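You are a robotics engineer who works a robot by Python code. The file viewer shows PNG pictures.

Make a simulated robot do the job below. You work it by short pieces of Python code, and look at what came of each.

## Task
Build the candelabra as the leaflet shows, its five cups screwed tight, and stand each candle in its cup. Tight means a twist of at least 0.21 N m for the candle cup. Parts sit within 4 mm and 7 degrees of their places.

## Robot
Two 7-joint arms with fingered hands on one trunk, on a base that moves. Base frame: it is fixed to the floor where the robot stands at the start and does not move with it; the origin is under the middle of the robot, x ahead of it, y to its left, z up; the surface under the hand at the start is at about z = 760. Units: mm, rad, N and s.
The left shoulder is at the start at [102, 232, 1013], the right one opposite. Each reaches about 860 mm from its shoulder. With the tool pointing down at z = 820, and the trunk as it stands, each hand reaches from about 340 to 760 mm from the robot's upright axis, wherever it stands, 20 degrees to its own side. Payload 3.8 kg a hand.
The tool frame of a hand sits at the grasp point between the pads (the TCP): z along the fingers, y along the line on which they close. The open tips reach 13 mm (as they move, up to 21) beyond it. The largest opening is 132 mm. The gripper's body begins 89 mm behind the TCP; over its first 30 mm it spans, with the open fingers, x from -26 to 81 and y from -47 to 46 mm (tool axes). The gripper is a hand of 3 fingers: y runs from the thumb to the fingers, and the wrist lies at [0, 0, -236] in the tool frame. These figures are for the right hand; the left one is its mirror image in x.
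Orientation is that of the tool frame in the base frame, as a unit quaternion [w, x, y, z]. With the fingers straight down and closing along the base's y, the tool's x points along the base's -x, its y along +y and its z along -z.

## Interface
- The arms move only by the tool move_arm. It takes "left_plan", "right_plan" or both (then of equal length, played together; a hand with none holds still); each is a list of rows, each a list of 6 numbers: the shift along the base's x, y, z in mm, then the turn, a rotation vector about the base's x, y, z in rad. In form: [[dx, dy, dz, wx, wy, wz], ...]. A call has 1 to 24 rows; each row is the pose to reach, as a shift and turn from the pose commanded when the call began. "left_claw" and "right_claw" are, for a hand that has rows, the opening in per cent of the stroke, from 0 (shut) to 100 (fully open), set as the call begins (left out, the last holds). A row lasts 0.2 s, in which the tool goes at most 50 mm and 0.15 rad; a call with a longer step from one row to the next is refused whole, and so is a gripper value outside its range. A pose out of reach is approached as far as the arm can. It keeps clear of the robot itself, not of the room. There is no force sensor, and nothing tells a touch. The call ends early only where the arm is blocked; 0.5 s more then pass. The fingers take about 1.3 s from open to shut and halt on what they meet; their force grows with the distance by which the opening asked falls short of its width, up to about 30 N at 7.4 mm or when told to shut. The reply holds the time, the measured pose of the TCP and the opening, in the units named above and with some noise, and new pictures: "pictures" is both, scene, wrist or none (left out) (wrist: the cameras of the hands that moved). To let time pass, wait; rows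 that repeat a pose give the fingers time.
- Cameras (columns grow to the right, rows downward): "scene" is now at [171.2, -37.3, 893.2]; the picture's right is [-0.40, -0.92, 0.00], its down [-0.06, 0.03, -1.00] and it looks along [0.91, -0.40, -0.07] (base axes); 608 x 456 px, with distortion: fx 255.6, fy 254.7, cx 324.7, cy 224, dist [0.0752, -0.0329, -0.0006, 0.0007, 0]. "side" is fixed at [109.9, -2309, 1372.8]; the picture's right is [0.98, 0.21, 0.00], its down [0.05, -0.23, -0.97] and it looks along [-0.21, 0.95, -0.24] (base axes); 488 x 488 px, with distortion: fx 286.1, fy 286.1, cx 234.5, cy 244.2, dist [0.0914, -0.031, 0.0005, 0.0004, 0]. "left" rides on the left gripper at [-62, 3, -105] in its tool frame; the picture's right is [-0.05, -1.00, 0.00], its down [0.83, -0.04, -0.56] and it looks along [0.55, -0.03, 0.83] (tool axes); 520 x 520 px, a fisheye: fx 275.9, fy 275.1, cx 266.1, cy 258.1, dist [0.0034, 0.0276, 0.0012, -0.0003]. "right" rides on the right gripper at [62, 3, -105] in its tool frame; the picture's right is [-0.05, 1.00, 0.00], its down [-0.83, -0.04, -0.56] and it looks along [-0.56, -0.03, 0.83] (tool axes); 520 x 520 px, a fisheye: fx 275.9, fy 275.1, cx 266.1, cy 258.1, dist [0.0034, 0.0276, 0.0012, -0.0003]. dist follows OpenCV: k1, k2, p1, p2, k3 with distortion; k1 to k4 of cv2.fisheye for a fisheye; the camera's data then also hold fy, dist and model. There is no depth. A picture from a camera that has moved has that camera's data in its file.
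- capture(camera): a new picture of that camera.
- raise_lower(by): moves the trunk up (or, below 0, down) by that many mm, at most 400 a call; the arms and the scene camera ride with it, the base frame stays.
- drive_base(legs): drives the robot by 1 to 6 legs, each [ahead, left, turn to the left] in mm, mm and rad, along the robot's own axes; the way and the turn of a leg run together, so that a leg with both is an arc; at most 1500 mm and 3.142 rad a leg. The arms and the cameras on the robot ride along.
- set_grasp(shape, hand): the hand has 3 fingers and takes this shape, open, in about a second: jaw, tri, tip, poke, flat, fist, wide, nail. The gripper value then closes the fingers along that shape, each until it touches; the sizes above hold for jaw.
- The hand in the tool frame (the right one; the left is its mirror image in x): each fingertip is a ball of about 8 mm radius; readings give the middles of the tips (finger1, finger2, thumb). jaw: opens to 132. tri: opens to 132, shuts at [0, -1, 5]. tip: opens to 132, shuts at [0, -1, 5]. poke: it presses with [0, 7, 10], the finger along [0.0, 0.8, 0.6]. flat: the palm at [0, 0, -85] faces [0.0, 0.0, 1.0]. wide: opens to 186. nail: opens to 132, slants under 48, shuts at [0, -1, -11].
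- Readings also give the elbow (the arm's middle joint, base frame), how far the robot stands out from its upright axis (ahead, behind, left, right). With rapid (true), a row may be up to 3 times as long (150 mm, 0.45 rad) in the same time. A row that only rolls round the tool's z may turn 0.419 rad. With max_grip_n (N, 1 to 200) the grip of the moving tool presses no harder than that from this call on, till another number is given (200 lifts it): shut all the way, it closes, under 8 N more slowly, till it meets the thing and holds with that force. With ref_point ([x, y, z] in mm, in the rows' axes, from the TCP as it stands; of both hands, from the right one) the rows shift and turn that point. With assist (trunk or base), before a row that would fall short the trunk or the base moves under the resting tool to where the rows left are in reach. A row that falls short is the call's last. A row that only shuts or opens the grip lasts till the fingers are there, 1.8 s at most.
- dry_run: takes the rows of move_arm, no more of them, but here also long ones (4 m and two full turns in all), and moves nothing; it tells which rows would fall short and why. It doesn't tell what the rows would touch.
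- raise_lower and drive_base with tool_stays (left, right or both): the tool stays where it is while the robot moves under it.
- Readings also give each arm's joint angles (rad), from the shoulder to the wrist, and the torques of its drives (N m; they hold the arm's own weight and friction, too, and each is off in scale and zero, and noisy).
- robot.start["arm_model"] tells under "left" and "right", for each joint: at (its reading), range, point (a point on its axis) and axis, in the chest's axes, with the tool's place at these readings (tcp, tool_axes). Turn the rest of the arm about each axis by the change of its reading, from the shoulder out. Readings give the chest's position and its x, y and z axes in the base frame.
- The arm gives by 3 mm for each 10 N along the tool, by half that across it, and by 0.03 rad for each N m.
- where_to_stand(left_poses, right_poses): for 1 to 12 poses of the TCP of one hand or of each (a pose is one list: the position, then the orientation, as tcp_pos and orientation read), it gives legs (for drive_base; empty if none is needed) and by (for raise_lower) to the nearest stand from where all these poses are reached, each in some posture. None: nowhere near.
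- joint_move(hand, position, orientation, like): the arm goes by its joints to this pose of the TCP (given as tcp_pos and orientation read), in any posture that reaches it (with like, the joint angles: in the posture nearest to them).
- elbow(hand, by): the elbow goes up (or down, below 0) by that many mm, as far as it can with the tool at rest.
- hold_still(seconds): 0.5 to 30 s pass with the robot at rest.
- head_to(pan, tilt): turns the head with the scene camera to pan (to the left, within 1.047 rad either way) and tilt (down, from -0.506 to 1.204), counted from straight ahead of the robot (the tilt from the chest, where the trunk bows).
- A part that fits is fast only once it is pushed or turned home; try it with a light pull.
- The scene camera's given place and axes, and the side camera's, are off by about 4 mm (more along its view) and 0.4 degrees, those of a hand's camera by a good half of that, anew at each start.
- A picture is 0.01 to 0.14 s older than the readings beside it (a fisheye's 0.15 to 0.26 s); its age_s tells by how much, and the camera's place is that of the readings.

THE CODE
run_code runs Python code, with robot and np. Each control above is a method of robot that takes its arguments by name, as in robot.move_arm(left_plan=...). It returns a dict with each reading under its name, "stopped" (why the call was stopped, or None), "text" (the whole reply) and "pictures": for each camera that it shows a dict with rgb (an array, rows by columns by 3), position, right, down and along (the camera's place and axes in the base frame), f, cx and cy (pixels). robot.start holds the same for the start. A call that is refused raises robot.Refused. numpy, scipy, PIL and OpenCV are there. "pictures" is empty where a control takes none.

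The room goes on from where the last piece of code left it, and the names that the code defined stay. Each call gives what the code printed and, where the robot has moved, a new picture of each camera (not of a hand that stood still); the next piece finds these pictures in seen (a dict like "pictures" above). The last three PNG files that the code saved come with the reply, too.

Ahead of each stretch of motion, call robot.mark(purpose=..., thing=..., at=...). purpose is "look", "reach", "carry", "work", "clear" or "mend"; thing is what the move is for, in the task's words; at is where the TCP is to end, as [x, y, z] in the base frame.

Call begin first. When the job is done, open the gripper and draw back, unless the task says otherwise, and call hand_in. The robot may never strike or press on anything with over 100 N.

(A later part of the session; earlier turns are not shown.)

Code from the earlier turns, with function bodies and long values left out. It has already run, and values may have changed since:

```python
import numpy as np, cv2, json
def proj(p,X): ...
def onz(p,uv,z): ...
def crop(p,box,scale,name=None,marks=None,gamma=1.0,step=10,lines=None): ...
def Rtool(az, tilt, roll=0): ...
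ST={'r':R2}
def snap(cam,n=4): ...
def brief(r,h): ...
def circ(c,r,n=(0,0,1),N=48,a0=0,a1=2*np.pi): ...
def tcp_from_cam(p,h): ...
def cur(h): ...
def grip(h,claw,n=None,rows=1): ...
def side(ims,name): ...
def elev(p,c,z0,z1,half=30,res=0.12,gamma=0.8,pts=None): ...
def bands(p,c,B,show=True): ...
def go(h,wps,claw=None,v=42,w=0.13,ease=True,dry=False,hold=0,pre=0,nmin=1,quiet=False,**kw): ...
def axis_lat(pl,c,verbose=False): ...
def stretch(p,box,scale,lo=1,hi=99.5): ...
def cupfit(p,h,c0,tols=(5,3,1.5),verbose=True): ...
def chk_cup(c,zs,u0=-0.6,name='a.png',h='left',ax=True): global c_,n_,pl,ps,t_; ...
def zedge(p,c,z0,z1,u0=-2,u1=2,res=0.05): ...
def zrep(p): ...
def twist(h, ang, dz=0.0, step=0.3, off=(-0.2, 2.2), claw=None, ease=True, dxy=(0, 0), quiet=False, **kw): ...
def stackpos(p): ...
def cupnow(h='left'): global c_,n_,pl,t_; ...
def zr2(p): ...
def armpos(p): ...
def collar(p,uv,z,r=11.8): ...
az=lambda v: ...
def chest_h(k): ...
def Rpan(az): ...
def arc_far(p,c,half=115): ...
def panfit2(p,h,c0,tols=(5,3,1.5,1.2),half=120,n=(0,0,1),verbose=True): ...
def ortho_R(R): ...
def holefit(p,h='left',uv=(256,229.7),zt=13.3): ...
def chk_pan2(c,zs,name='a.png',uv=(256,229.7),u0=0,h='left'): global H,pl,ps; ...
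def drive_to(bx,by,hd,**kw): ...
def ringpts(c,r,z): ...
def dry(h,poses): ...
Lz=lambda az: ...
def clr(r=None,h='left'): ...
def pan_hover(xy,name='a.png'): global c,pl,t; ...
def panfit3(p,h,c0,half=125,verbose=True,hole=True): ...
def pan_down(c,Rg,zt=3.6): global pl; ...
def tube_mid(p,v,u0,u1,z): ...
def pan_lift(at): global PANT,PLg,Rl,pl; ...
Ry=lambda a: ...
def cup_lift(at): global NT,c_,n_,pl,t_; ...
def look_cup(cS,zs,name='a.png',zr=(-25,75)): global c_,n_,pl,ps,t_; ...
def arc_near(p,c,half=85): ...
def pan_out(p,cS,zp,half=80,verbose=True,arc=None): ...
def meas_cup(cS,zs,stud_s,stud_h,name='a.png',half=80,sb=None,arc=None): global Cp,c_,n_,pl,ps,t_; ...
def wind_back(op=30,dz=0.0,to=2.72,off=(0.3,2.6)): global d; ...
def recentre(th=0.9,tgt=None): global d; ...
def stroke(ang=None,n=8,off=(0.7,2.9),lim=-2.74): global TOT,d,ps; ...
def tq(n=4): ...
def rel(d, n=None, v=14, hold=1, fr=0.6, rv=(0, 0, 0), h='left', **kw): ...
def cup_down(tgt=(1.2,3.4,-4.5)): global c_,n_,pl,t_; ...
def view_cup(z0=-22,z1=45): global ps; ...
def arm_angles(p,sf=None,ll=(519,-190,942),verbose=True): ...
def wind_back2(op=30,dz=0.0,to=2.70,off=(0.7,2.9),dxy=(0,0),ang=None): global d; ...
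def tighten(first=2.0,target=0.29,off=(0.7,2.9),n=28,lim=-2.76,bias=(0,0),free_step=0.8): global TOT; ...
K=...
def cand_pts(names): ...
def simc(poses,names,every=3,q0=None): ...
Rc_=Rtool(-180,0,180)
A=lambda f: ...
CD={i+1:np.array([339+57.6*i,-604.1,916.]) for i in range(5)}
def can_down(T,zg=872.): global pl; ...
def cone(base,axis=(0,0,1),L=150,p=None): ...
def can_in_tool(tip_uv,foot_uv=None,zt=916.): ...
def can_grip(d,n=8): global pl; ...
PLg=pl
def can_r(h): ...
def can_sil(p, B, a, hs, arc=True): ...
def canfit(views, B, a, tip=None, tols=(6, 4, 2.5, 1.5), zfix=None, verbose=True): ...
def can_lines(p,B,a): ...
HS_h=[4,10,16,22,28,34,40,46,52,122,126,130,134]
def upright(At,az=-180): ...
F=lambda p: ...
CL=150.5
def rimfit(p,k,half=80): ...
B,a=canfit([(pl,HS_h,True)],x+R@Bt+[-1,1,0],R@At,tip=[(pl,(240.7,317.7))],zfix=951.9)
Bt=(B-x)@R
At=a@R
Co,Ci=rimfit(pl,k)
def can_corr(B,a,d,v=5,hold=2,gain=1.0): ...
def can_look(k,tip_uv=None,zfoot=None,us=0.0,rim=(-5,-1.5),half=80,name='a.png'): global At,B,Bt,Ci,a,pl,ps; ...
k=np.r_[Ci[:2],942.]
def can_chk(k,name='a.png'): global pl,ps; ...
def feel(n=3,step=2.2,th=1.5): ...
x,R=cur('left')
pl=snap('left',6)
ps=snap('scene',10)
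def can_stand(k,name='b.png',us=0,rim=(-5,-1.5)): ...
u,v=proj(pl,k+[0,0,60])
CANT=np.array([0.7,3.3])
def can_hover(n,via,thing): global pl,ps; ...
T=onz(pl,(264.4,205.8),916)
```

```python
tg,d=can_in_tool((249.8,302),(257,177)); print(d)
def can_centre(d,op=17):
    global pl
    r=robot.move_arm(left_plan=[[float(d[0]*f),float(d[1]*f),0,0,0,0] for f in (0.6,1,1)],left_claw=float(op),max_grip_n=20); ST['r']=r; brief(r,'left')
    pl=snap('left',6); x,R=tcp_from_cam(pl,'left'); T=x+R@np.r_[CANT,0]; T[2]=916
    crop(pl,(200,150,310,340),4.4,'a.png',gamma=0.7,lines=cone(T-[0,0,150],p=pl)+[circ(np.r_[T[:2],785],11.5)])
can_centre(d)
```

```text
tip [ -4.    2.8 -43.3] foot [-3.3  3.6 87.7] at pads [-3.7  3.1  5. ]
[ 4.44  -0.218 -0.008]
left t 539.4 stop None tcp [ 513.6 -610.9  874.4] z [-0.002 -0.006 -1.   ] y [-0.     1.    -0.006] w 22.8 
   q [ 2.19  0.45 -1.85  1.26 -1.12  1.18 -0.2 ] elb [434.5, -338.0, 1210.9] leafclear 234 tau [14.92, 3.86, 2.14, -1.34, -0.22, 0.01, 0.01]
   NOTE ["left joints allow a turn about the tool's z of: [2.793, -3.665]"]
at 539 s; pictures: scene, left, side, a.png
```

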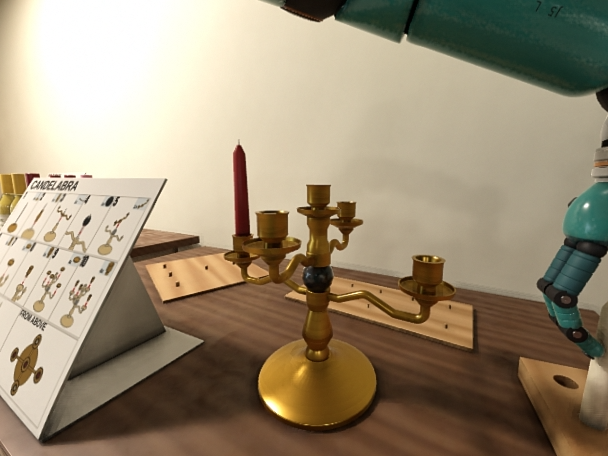

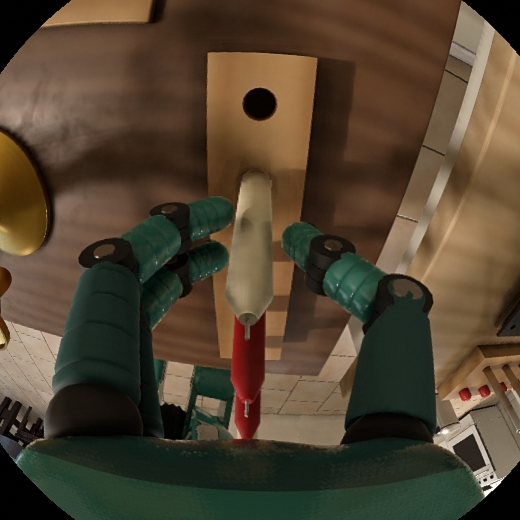

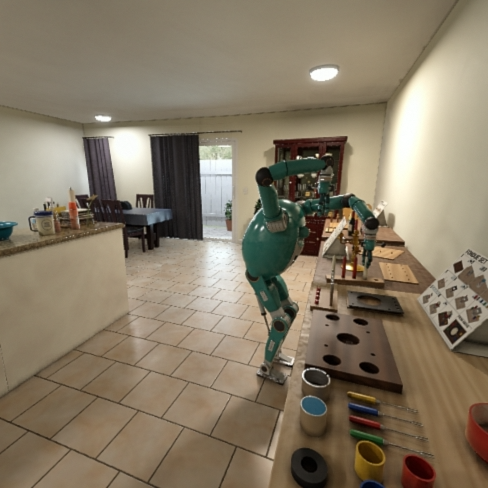

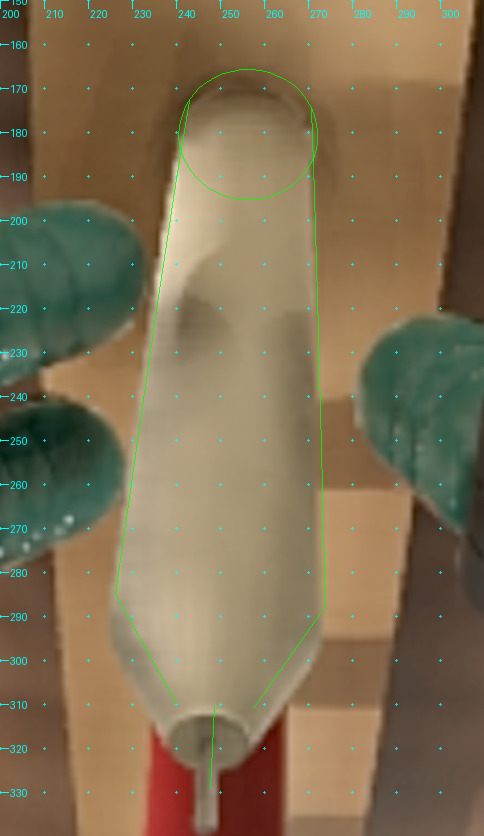

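```python
tg,d=can_in_tool((246.7,318.3),(256,185)); print(d)
r=robot.move_arm(left_plan=[[float(d[0]*f),float(d[1]*f),0,0,0,0] for f in (0.45,0.8,0.8)]); ST['r']=r; brief(r,'left')
def can_view():
    global pl
    pl=snap('left',6); x,R=tcp_from_cam(pl,'left'); T=x+R@np.r_[CANT,0]; T[2]=916; print(x.round(1))
    crop(pl,(200,150,310,340),4.4,'a.png',gamma=0.7,lines=cone(T-[0,0,150],p=pl)+[circ(np.r_[T[:2],785],11.5)])
can_view()
```

```text
tip [  4.4   3.7 -42.2] foot [ 4.9  4.6 88.8] at pads [4.6 4.  5. ]
[-3.903  0.713  0.003]
left t 540.1 stop None tcp [ 511.5 -609.6  875.6] z [-0.002 -0.006 -1.   ] y [-0.     1.    -0.006] w 23.5 
   q [ 2.2   0.46 -1.85  1.27 -1.12  1.18 -0.19] elb [435.0, -337.8, 1213.3] leafclear 234 tau [14.83, 3.89, 2.13, -1.5, -0.25, -0.03, 0.01]
   NOTE ["left joints allow a turn about the tool's z of: [2.793, -3.665]"]
[ 511.6 -607.6  873.8]
at 540 s; pictures: scene, side, a.png
```

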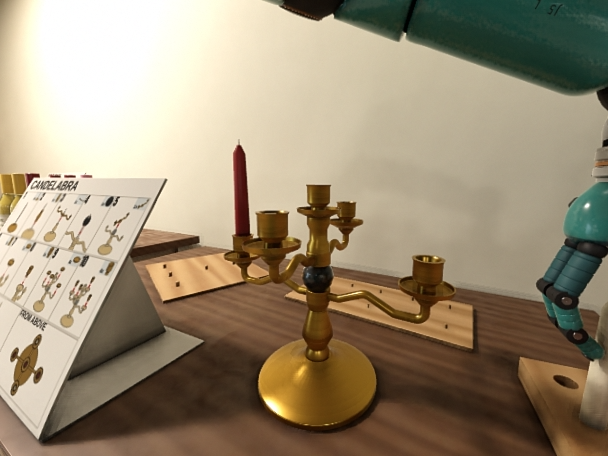

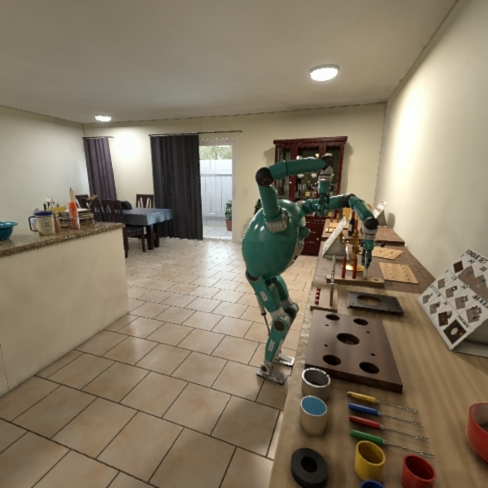

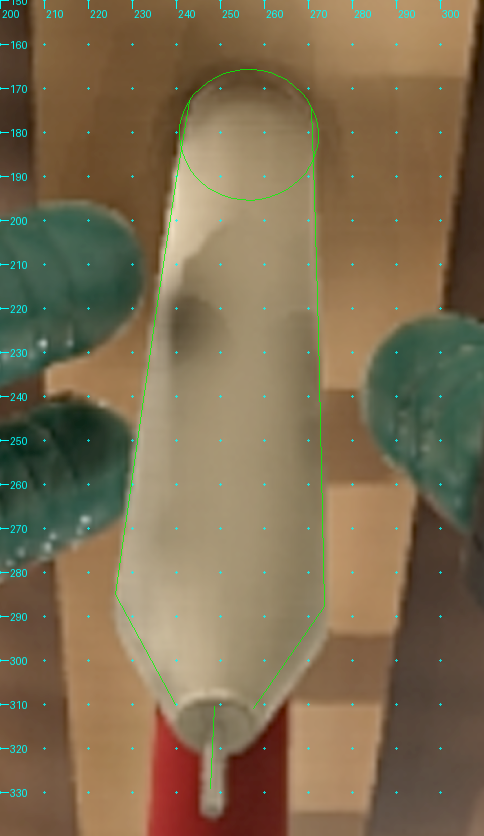

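```python
def can_take(thing,at,op=7.3):
    global pl,ps,PLg,B,a,Bt,At
    r=grip('left',op,20)
    if r['left_width']>14.5: r=grip('left',op,20)
    PLg=snap('left',6); x0,R=tcp_from_cam(PLg,'left')
    if not 8.5<r['left_width']<14.5: print('BAD WIDTH'); return
    robot.mark(purpose='carry',thing=thing,at=[float(v) for v in at])
    r=robot.move_arm(left_plan=[[0,0,z,0,0,0] for z in (4,12,22,34,46)]); ST['r']=r; brief(r,'left'); print(r['left_fingertips'])
    pl=snap('left',8); x,R=tcp_from_cam(pl,'left')
    side([crop(PLg,(200,150,310,345),4,gamma=0.7),crop(pl,(200,150,310,345),4,gamma=0.7)],'a.png')
can_take('ivory candle',K['SF']+[0,0,88])
```

```text
left t 541.4 stop None tcp [ 511.6 -609.4  875.4] z [-0.002 -0.006 -1.   ] y [-0.     1.    -0.006] w 12.7 
   q [ 2.2   0.46 -1.85  1.27 -1.12  1.18 -0.19] elb [435.0, -337.8, 1213.3] leafclear 234 tau [14.56, 3.12, 2.38, -1.73, -0.19, 0.02, -0.02]
   NOTE ["left joints allow a turn about the tool's z of: [2.793, -3.665]"]
   tips [[-12.0, 12.0, 4.2], [12.5, 11.2, 4.1], [0.6, -12.0, 2.6]]
left t 542.9 stop None tcp [ 511.2 -609.5  920. ] z [-0.002 -0.008 -1.   ] y [-0.     1.    -0.008] w 11.5 
   q [ 2.26  0.49 -1.81  1.28 -1.08  1.25 -0.2 ] elb [428.9, -330.5, 1231.9] leafclear 242 tau [15.04, 3.83, 2.52, -2.13, -0.19, 0.13, -0.03]
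   NOTE ["left joints allow a turn about the tool's z of: [2.793, -3.665]"]
[[-12.0, 12.6, 5.2], [12.6, 12.0, 4.8], [0.4, -13.7, 3.5]]
at 543 s; pictures: scene, left, side, a.png
```

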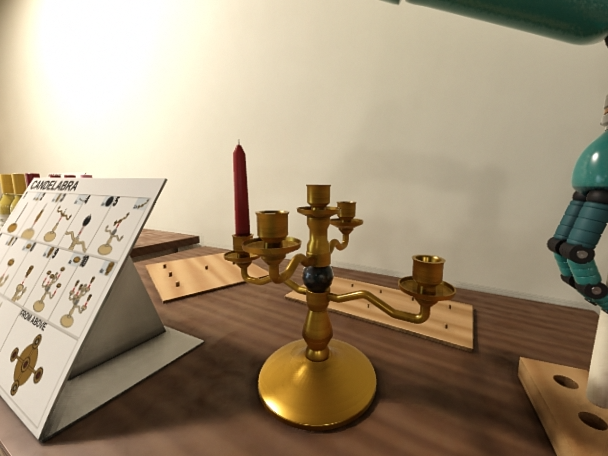

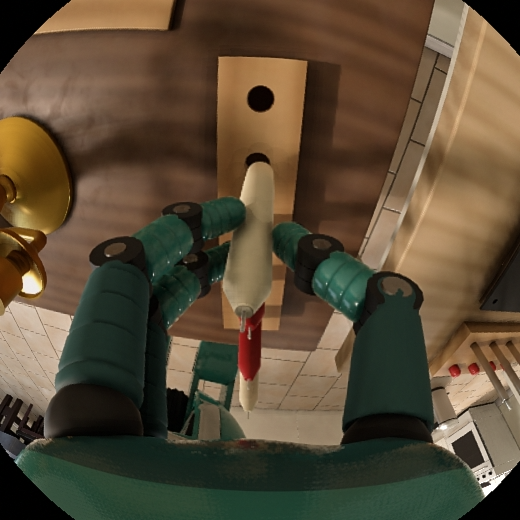

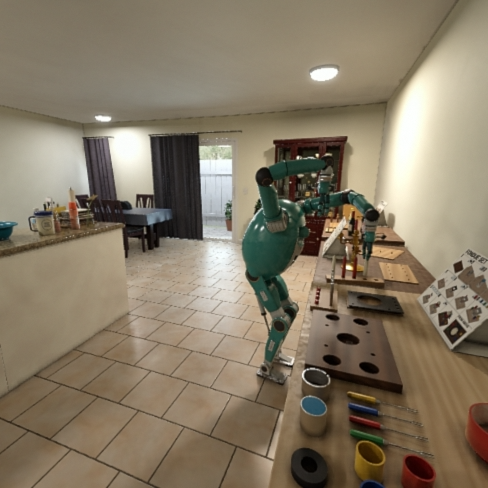

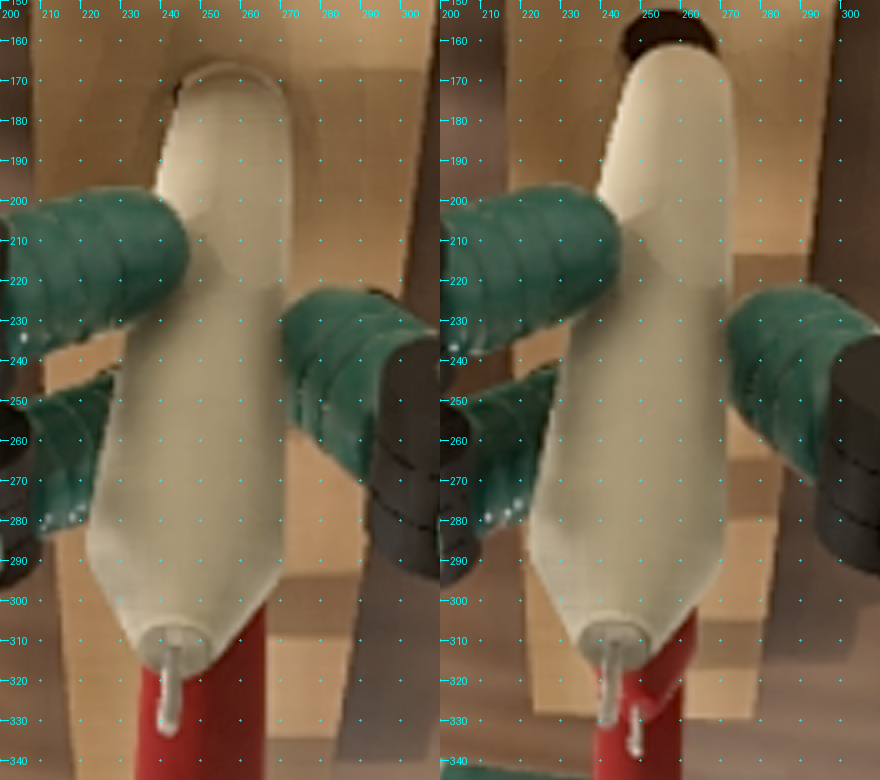

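```python
def can_pose(tip_uv,zt):
    global B,a,Bt,At
    x,R=tcp_from_cam(pl,'left'); B0=x+R@np.array([0.5,1.5,zt]); T0=onz(pl,tip_uv,B0[2]+CL)
    B,a=canfit([(pl,HS_h,True)],B0,T0-B0,tip=[(pl,tip_uv)],zfix=B0[2])
    Bt=(B-x)@R; At=a@R; print('tool foot',Bt.round(2),'axis',At.round(3),'at pads',(Bt+At*(5-Bt[2])/At[2]).round(2))
    crop(pl,(200,145,310,345),4,'a.png',gamma=0.7,lines=can_lines(pl,B,a))
can_pose((243.5,310.5),108.0)
```

```text
candle foot [ 509.71 -609.96  810.41] axis [0.001 0.028 1.   ] med res 0.18
tool foot [  0.58   1.9  107.94] axis [-0.     0.019 -1.   ] at pads [0.54 3.88 5.  ]
at 543 s; pictures: a.png
```

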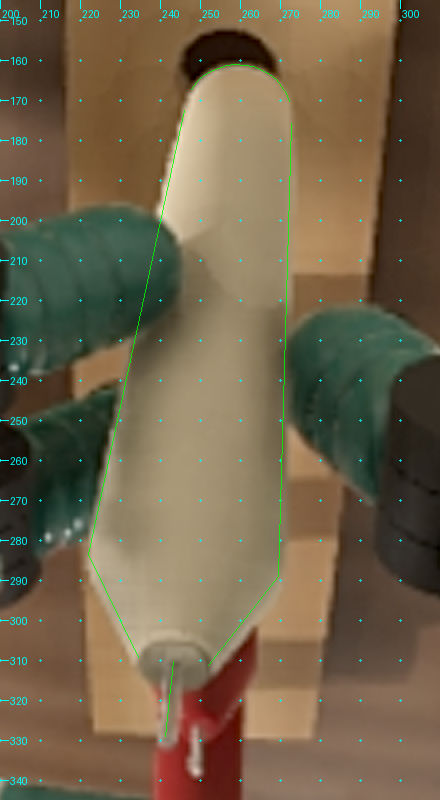

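```python
def can_carry(k,via,gap=7,az=-180):
    R1=upright(At,az); F=lambda p:np.array(p,float)-R1@Bt
    x,R=cur('left'); n=len(via)
    wps=[(F(v),R1 if az==-180 else upright(At,-180+(az+180)*(i+1)/(n+0.5))) for i,v in enumerate(via)]+[(F(k+[0,-3,gap+20]),R1),(F(k+[0,0,gap]),R1)]
    return go('left',wps,v=36,hold=3)
k=K['SF'].copy()
r=can_carry(k,[(524,-585,880),(562,-495,985),(586,-390,1028)])
can_look(k,us=0.0)
```

```text
left t 546.3 stop None tcp [ 594.  -330.9 1111.2] z [-0.002  0.026 -1.   ] y [0.    1.    0.026] w 11.6 
   q [ 2.45  1.18 -1.79  1.4  -1.06  1.68 -0.66] elb [393.5, -118.9, 1309.1] leafclear 230 tau [11.61, -0.66, 2.69, -1.63, -0.22, 0.16, -0.02]
   NOTE ["left joints allow a turn about the tool's z of: [2.443, -3.84]"]
candle foot [ 596.04 -325.79 1003.41] axis [-0.015 -0.009  1.   ] med res 0.12
tcp [ 594.2 -330.7 1111.2] tool foot [ -2.14   2.01 107.9 ] axis [ 0.018  0.018 -1.   ]
circle [ 591.11 -328.86  992.5    12.47] med res 0.3
scene lat [ 0.26 -0.97  0.  ] z1012:0.21(r9.5) z1048:0.80(r9.2) z1133:-0.25(r8.7) z989:0.80(r14.5)
hand: d [-4.93 -3.07] lat 1.68 axis lat 0.004 | scene: lat 0.56 axis lat -0.004
at 546 s; pictures: scene, left, side, a.png
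```

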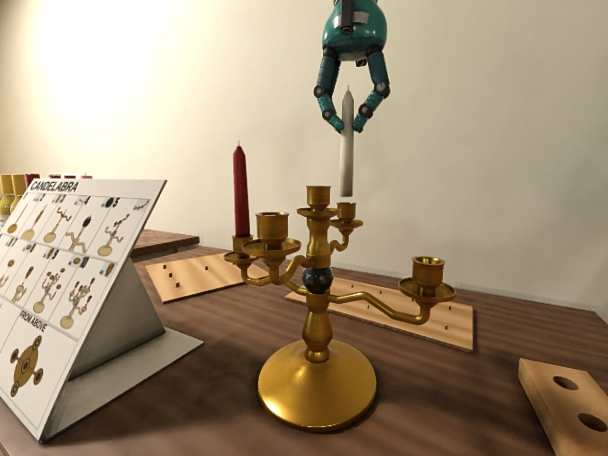

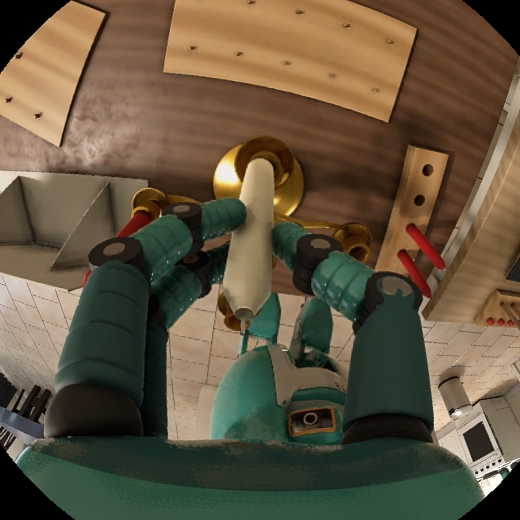

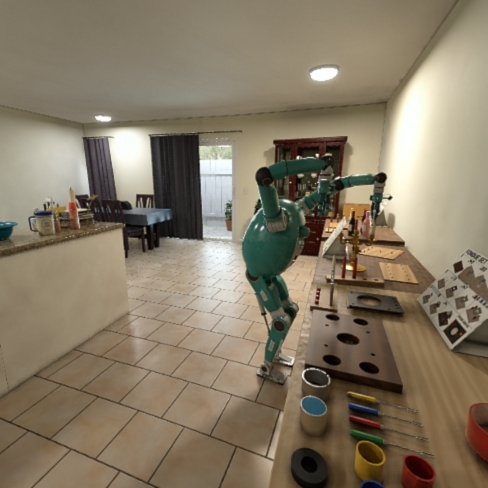

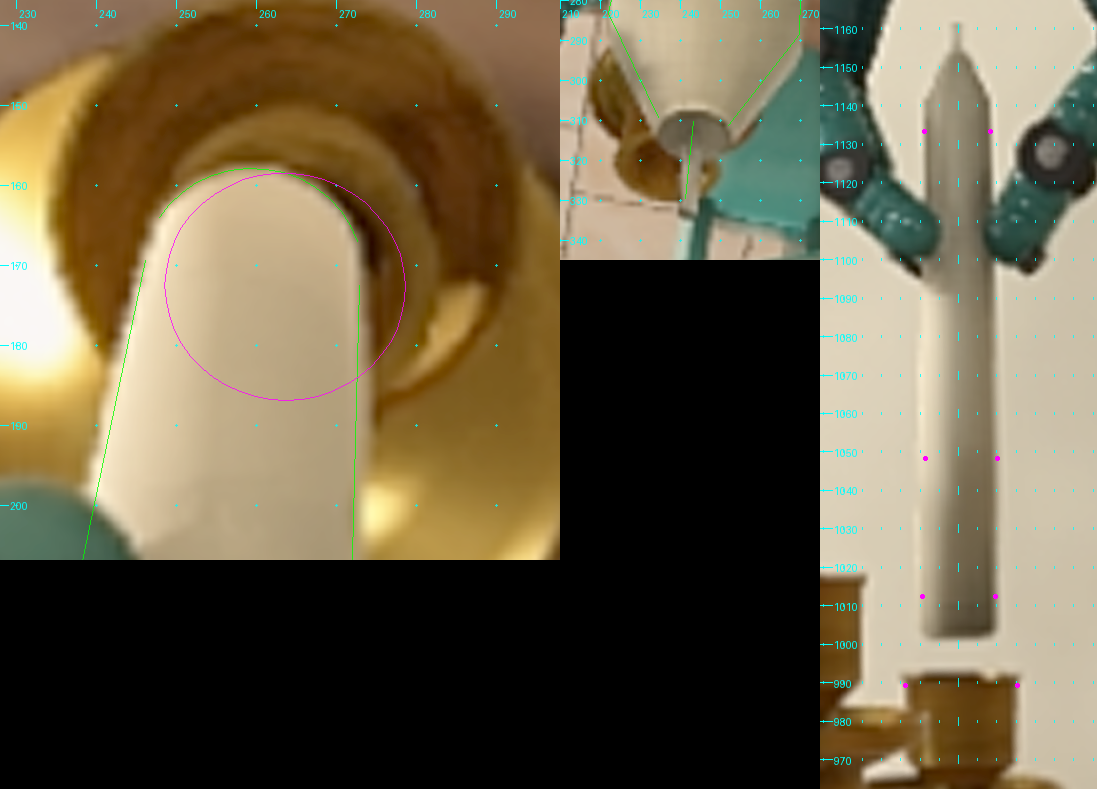

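```python
x,R=tcp_from_cam(pl,'left')
B,a=canfit([(pl,HS_h,True)],B,a,tip=[(pl,(243,313.5))],zfix=1003.2,tols=(2.5,1.5)); Bt=(B-x)@R; At=a@R
r=can_corr(B,a,np.r_[(Ci-B)[:2]*0.92,-7.0])
can_look(k,us=0.8,tip_uv=(243,313.5))
```

```text
candle foot [ 596.05 -325.76 1003.3 ] axis [-0.025 -0.007  1.   ] med res 0.22
left t 547.4 stop None tcp [ 591.9 -332.5 1102.2] z [-0.028  0.018 -0.999] y [0.    1.    0.018] w 11.5 
   q [ 2.43  1.18 -1.79  1.4  -1.04  1.67 -0.66] elb [396.4, -121.4, 1304.0] leafclear 226 tau [11.26, -1.34, 2.65, -2.13, -0.22, 0.03, -0.01]
   NOTE ["left joints allow a turn about the tool's z of: [2.443, -3.84]"]
candle foot [ 592.54 -328.02  993.91] axis [-0.004  0.005  1.   ] med res 0.28
tcp [ 592.7 -331.5 1101.8] tool foot [ -2.76   1.67 107.91] axis [ 0.031  0.022 -0.999]
circle [ 592.28 -328.01  992.5    12.47] med res 0.13
scene lat [ 0.26 -0.97  0.  ] z1004:2.00(r9.4) z1040:2.56(r9.1) z1124:1.34(r8.7) z989:0.84(r14.4)
hand: d [-0.27  0.  ] lat -0.07 axis lat -0.006 | scene: lat -1.21 axis lat -0.006
at 547 s; pictures: scene, left, side, a.png
```

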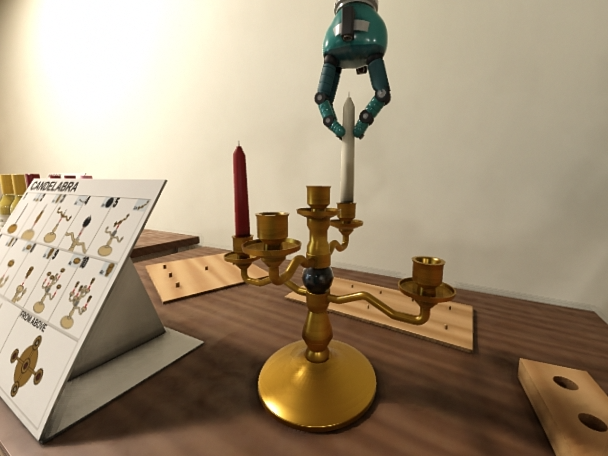

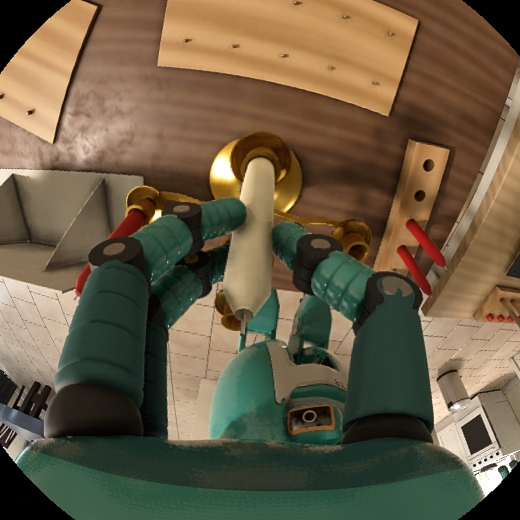

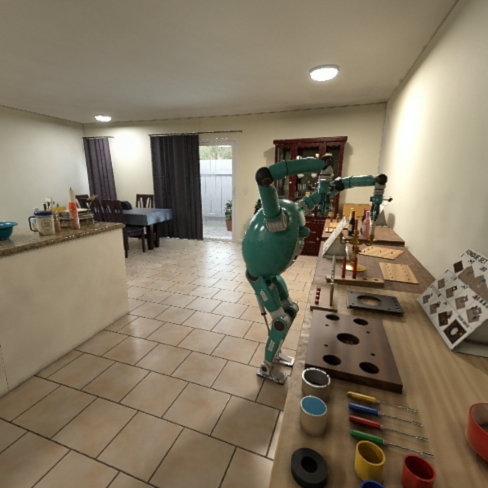

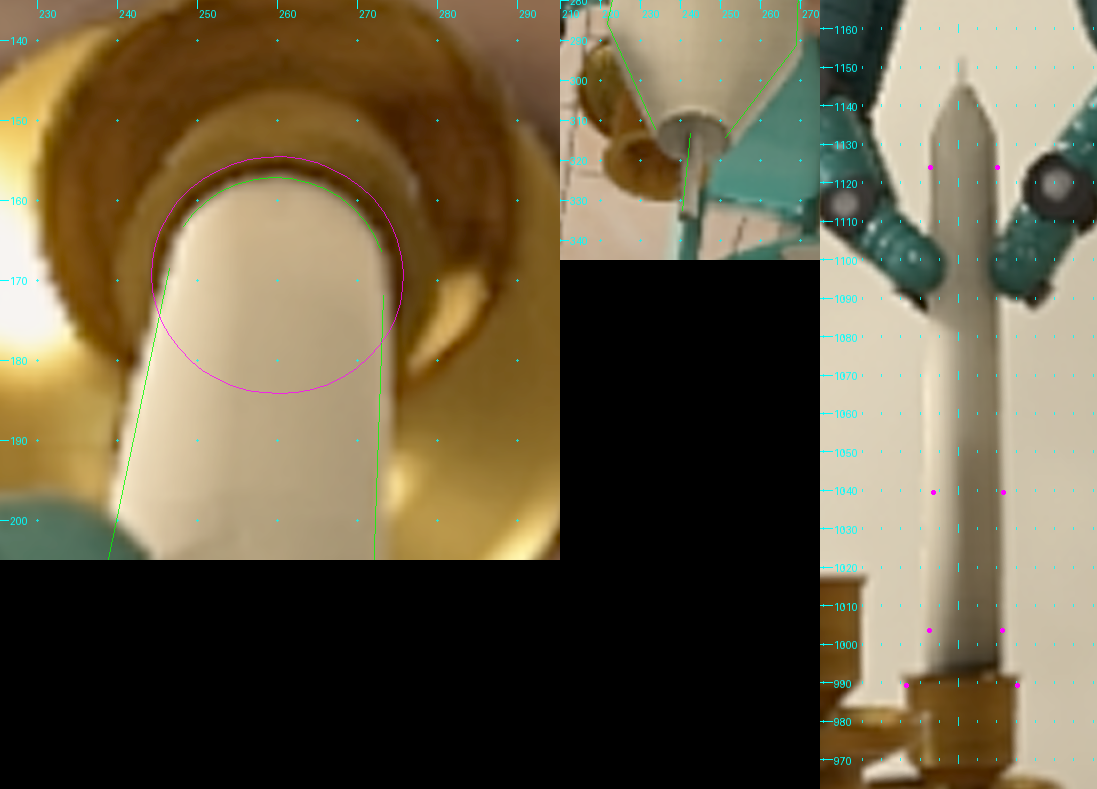

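```python
def can_insert(dz,dxy=(0,0)):
    t0=np.array(ST['r']['left_joint torques'])
    rows=[[dxy[0]*f,dxy[1]*f,-dz*s,0,0,0] for f,s in ((0.9,0.07),(1,0.2),(1,0.38),(1,0.58),(1,0.76),(1,0.9),(1,1.0))]
    r=robot.move_arm(left_plan=[[float(v) for v in w] for w in rows]); ST['r']=r; brief(r,'left'); print('dtau',(np.array(r['left_joint torques'])-t0).round(2))
can_insert(22.7); can_chk(k)
```

```text
left t 549.2 stop None tcp [ 592.3 -332.9 1079.4] z [-0.028  0.018 -0.999] y [0.    1.    0.018] w 11.6 
   q [ 2.4   1.19 -1.79  1.44 -1.06  1.62 -0.64] elb [399.6, -113.1, 1297.3] leafclear 219 tau [10.19, -0.55, 2.47, -1.3, -0.3, -0.08, 0.0]
   NOTE ["left joints allow a turn about the tool's z of: [2.443, -3.84]"]
dtau [-1.07  0.79 -0.18  0.83 -0.08 -0.11  0.01]
tcp [ 593.  -332.3 1078.7] foot by hand [ 592.8 -328.7  970.8] tip by scene 1122.6 depth 20.4
at 549 s; pictures: scene, left, side, a.png
```

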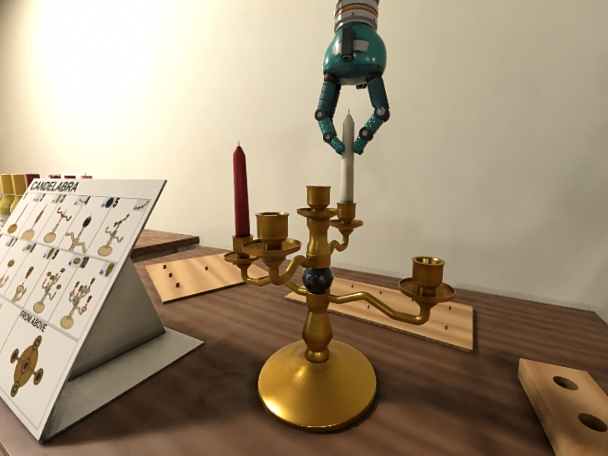

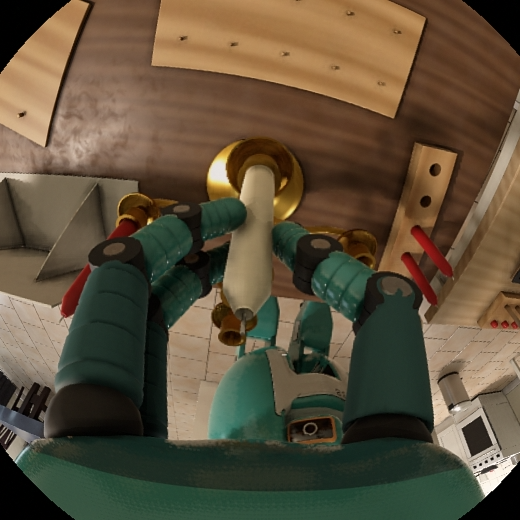

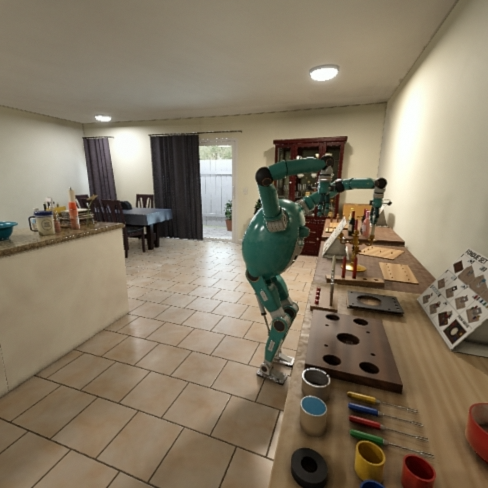

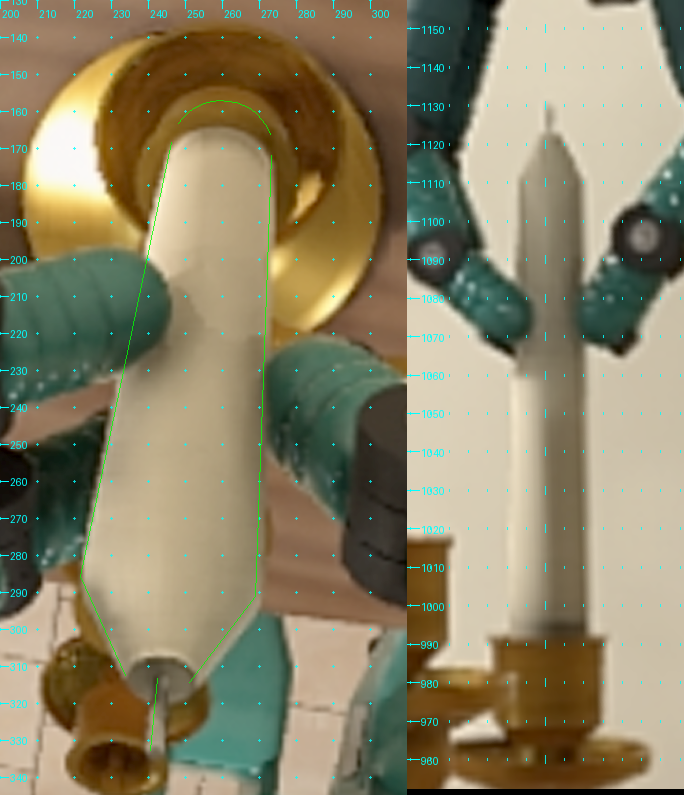

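```python
def can_leave(k,thing,az=-180):
    global pl,ps
    x,R=cur('left'); robot.mark(purpose='clear',thing=thing,at=[float(x[0]),float(x[1]),float(x[2]+88)])
    r=grip('left',32); x,R=cur('left')
    r=go('left',[(x+[0,0,44],R),(x+[0,0,88],Rtool(az,0,180))],v=28)
    pl=snap('left',6); ps=snap('scene',10)
    u,v=proj(pl,k+[0,0,60]); side([can_stand(k,us=1),crop(pl,(u-50,v-50,u+50,v+70),5,gamma=0.7,lines=cone(k-[0,0,20],p=pl))],'b.png')
can_leave(k,'ivory candle')
can_hover(3,[(578,-385,1168),(505,-520,1080)],'red candle')
```

```text
left t 550.6 stop None tcp [ 591.7 -331.9 1079.6] z [-0.028  0.018 -0.999] y [0.    1.    0.018] w 42.6 
   q [ 2.4   1.19 -1.79  1.44 -1.06  1.62 -0.64] elb [399.6, -113.1, 1297.3] leafclear 219 tau [11.5, -0.65, 2.8, -1.77, -0.2, 0.08, 0.0]
   NOTE ["left joints allow a turn about the tool's z of: [2.443, -3.84]"]
   tips [[-11.7, 29.1, 5.5], [11.9, 29.2, 5.1], [0.2, -29.5, 3.8]]
left t 552.0 stop None tcp [ 590.8 -332.6 1166.4] z [ 0.  0. -1.] y [0.002 1.    0.   ] w 42.7 
   q [ 2.53  1.15 -1.77  1.27 -1.02  1.78 -0.7 ] elb [387.5, -127.7, 1325.6] leafclear 245 tau [11.11, -1.86, 2.27, -1.84, -0.25, 0.09, -0.03]
   NOTE ["left joints allow a turn about the tool's z of: [2.269, -3.84]"]
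scene lat [ 0.26 -0.97  0.  ] z1002:1.88(r9.3) z1048:0.67(r9.7) z1102:3.39(r6.6) z989:0.79(r14.6)
lean 0.015 tip 1122.7 depth 20.3
left t 554.7 stop None tcp [ 457.2 -607.4  962.6] z [ 0.     0.002 -1.   ] y [0.002 1.    0.002] w 42.6 
   q [ 2.37  0.54 -1.78  1.46 -1.04  1.26 -0.06] elb [417.5, -322.3, 1275.8] leafclear 260 tau [13.06, 3.92, 2.39, -1.67, -0.24, -0.07, -0.02]
   NOTE ["left joints allow a turn about the tool's z of: [2.967, -3.665]"]
clear of candelabra 205 leaflet 260
at 555 s; pictures: scene, left, side, b.png, a.png
```

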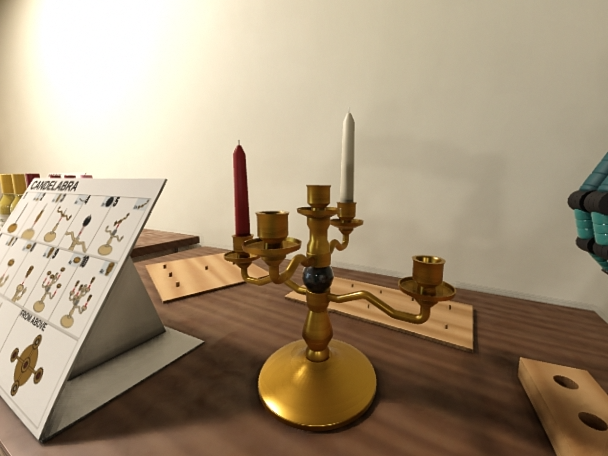

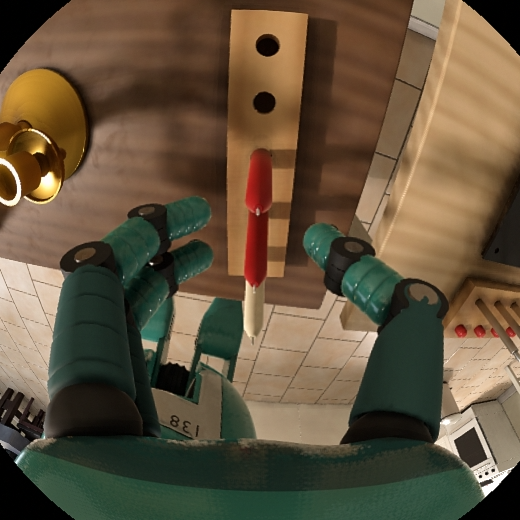

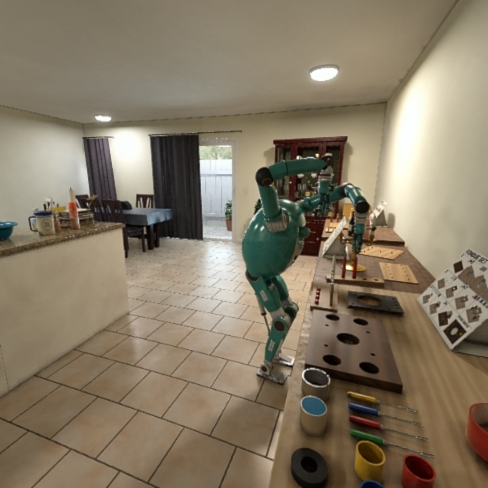

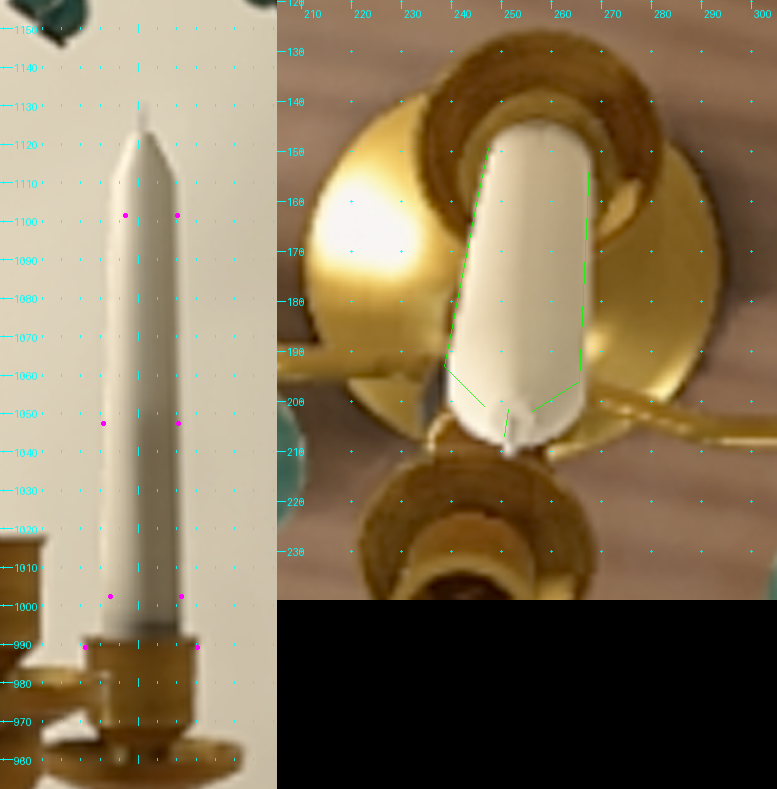

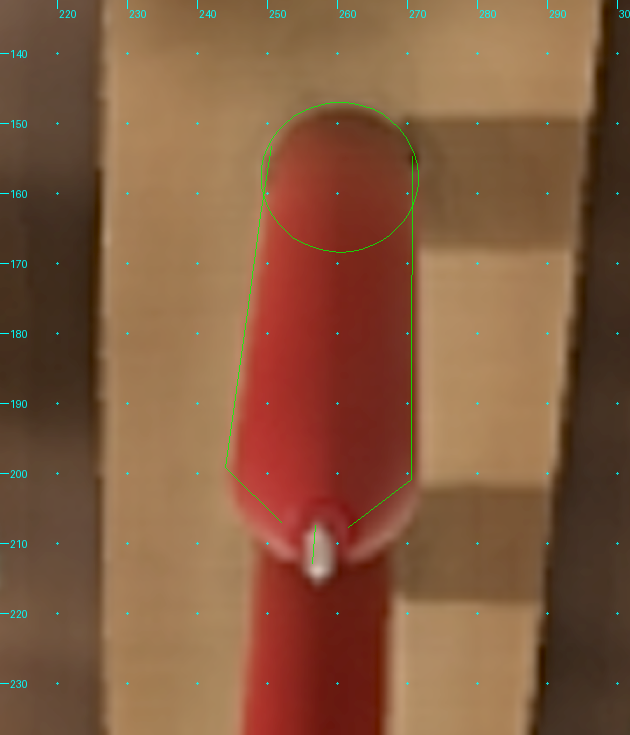

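```python
T=onz(pl,(257.6,208),916); print(T); can_down(T); can_view()
```

```text
[ 453.857 -604.591  916.   ]
left t 556.1 stop None tcp [ 453.4 -608.   871.1] z [-0.002  0.002 -1.   ] y [0.002 1.    0.002] w 42.6 
   q [ 2.26  0.47 -1.87  1.49 -1.14  1.1   0.  ] elb [427.7, -337.1, 1229.5] leafclear 245 tau [13.16, 3.25, 2.13, -1.21, -0.27, -0.04, 0.04]
   NOTE ["left joints allow a turn about the tool's z of: [2.967, -3.491]"]
tcp [ 454.  -607.8  869.4]
[ 454.  -607.8  869.4]
at 556 s; pictures: scene, left, side, a.png
```

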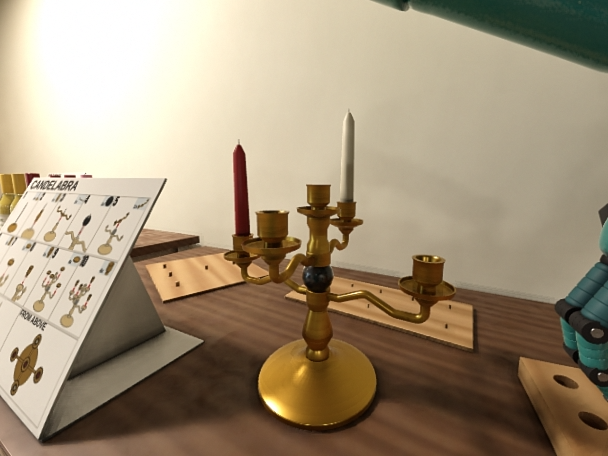

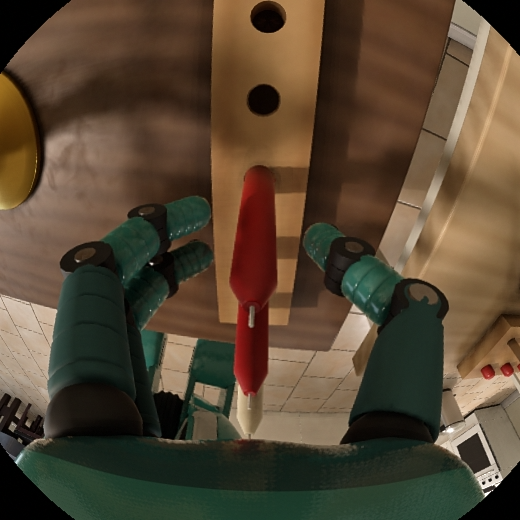

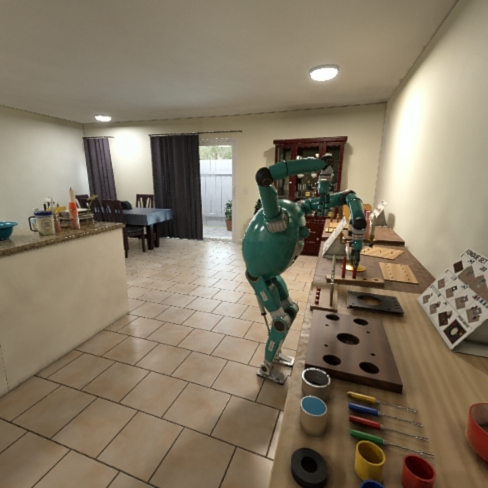

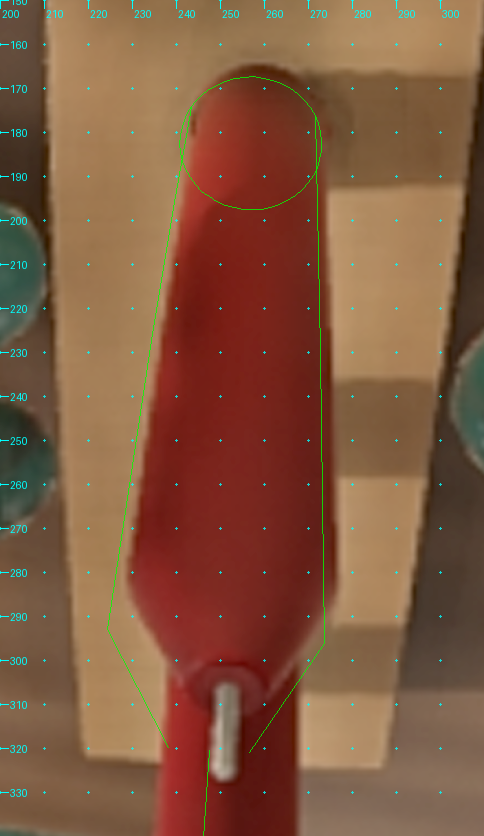

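```python
tg,d=can_in_tool((251.7,306.5),(258.5,179.5),zt=914.5); print(d)
can_centre(d*0.7)
```

```text
tip [ -3.9   2.1 -45.1] foot [-1.8  1.9 84.4] at pads [-3.1  2.1  5. ]
[ 3.79  -1.239 -0.004]
left t 557.1 stop None tcp [ 454.8 -608.8  870.4] z [ 0.     0.002 -1.   ] y [0.002 1.    0.002] w 24.5 
   q [ 2.26  0.46 -1.87  1.48 -1.14  1.1  -0.  ] elb [426.9, -336.1, 1229.4] leafclear 245 tau [13.49, 3.64, 2.33, -1.35, -0.22, 0.03, 0.01]
   NOTE ["left joints allow a turn about the tool's z of: [2.967, -3.491]"]
at 557 s; pictures: scene, left, side, a.png
```

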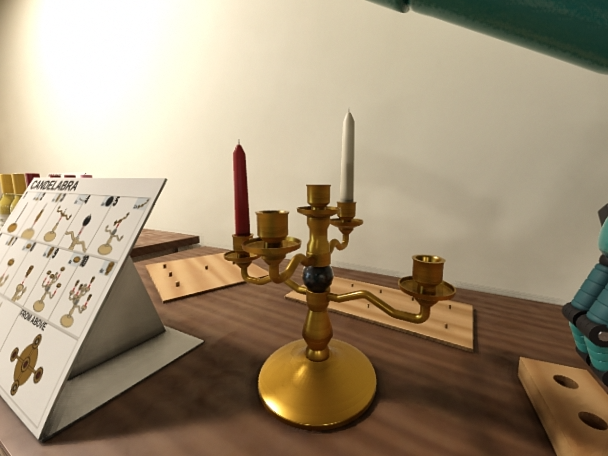

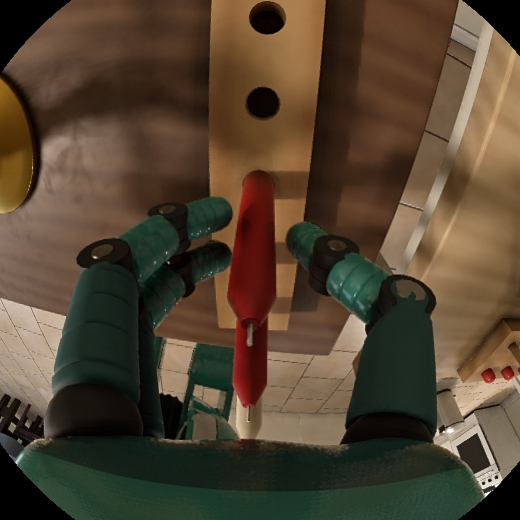

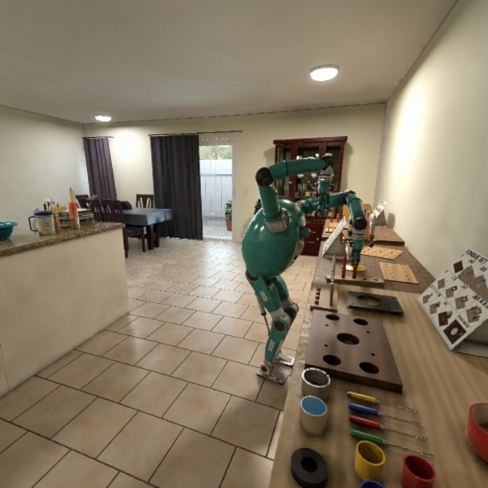

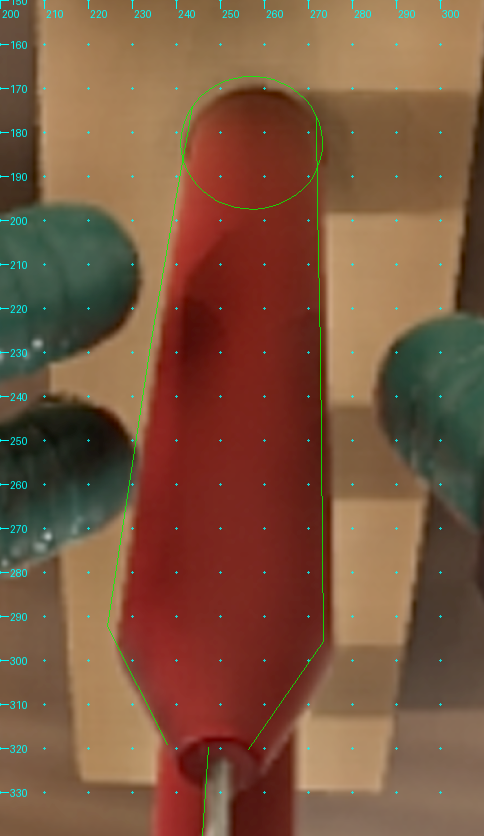

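```python
can_take('red candle',K['LR']+[0,0,85])
```

```text
left t 558.2 stop None tcp [ 454.9 -608.7  870.4] z [ 0.     0.002 -1.   ] y [0.002 1.    0.002] w 12.2 
   q [ 2.26  0.46 -1.87  1.48 -1.14  1.1  -0.  ] elb [426.9, -336.1, 1229.4] leafclear 245 tau [13.48, 3.33, 2.42, -1.65, -0.22, 0.01, 0.0]
   NOTE ["left joints allow a turn about the tool's z of: [2.967, -3.491]"]
   tips [[-12.6, 11.4, 3.7], [11.8, 13.3, 6.0], [0.5, -13.1, 2.3]]
left t 559.7 stop None tcp [ 454.1 -607.4  919.1] z [ 0.     0.002 -1.   ] y [0.002 1.    0.002] w 11.1 
   q [ 2.32  0.51 -1.82  1.49 -1.09  1.18 -0.02] elb [424.9, -328.8, 1254.7] leafclear 252 tau [13.42, 3.47, 2.52, -2.07, -0.19, 0.12, -0.05]
   NOTE ["left joints allow a turn about the tool's z of: [2.967, -3.665]"]
[[-10.8, 11.2, 5.3], [12.2, 13.5, 5.0], [0.8, -14.3, 4.1]]
at 560 s; pictures: scene, left, side, a.png
```

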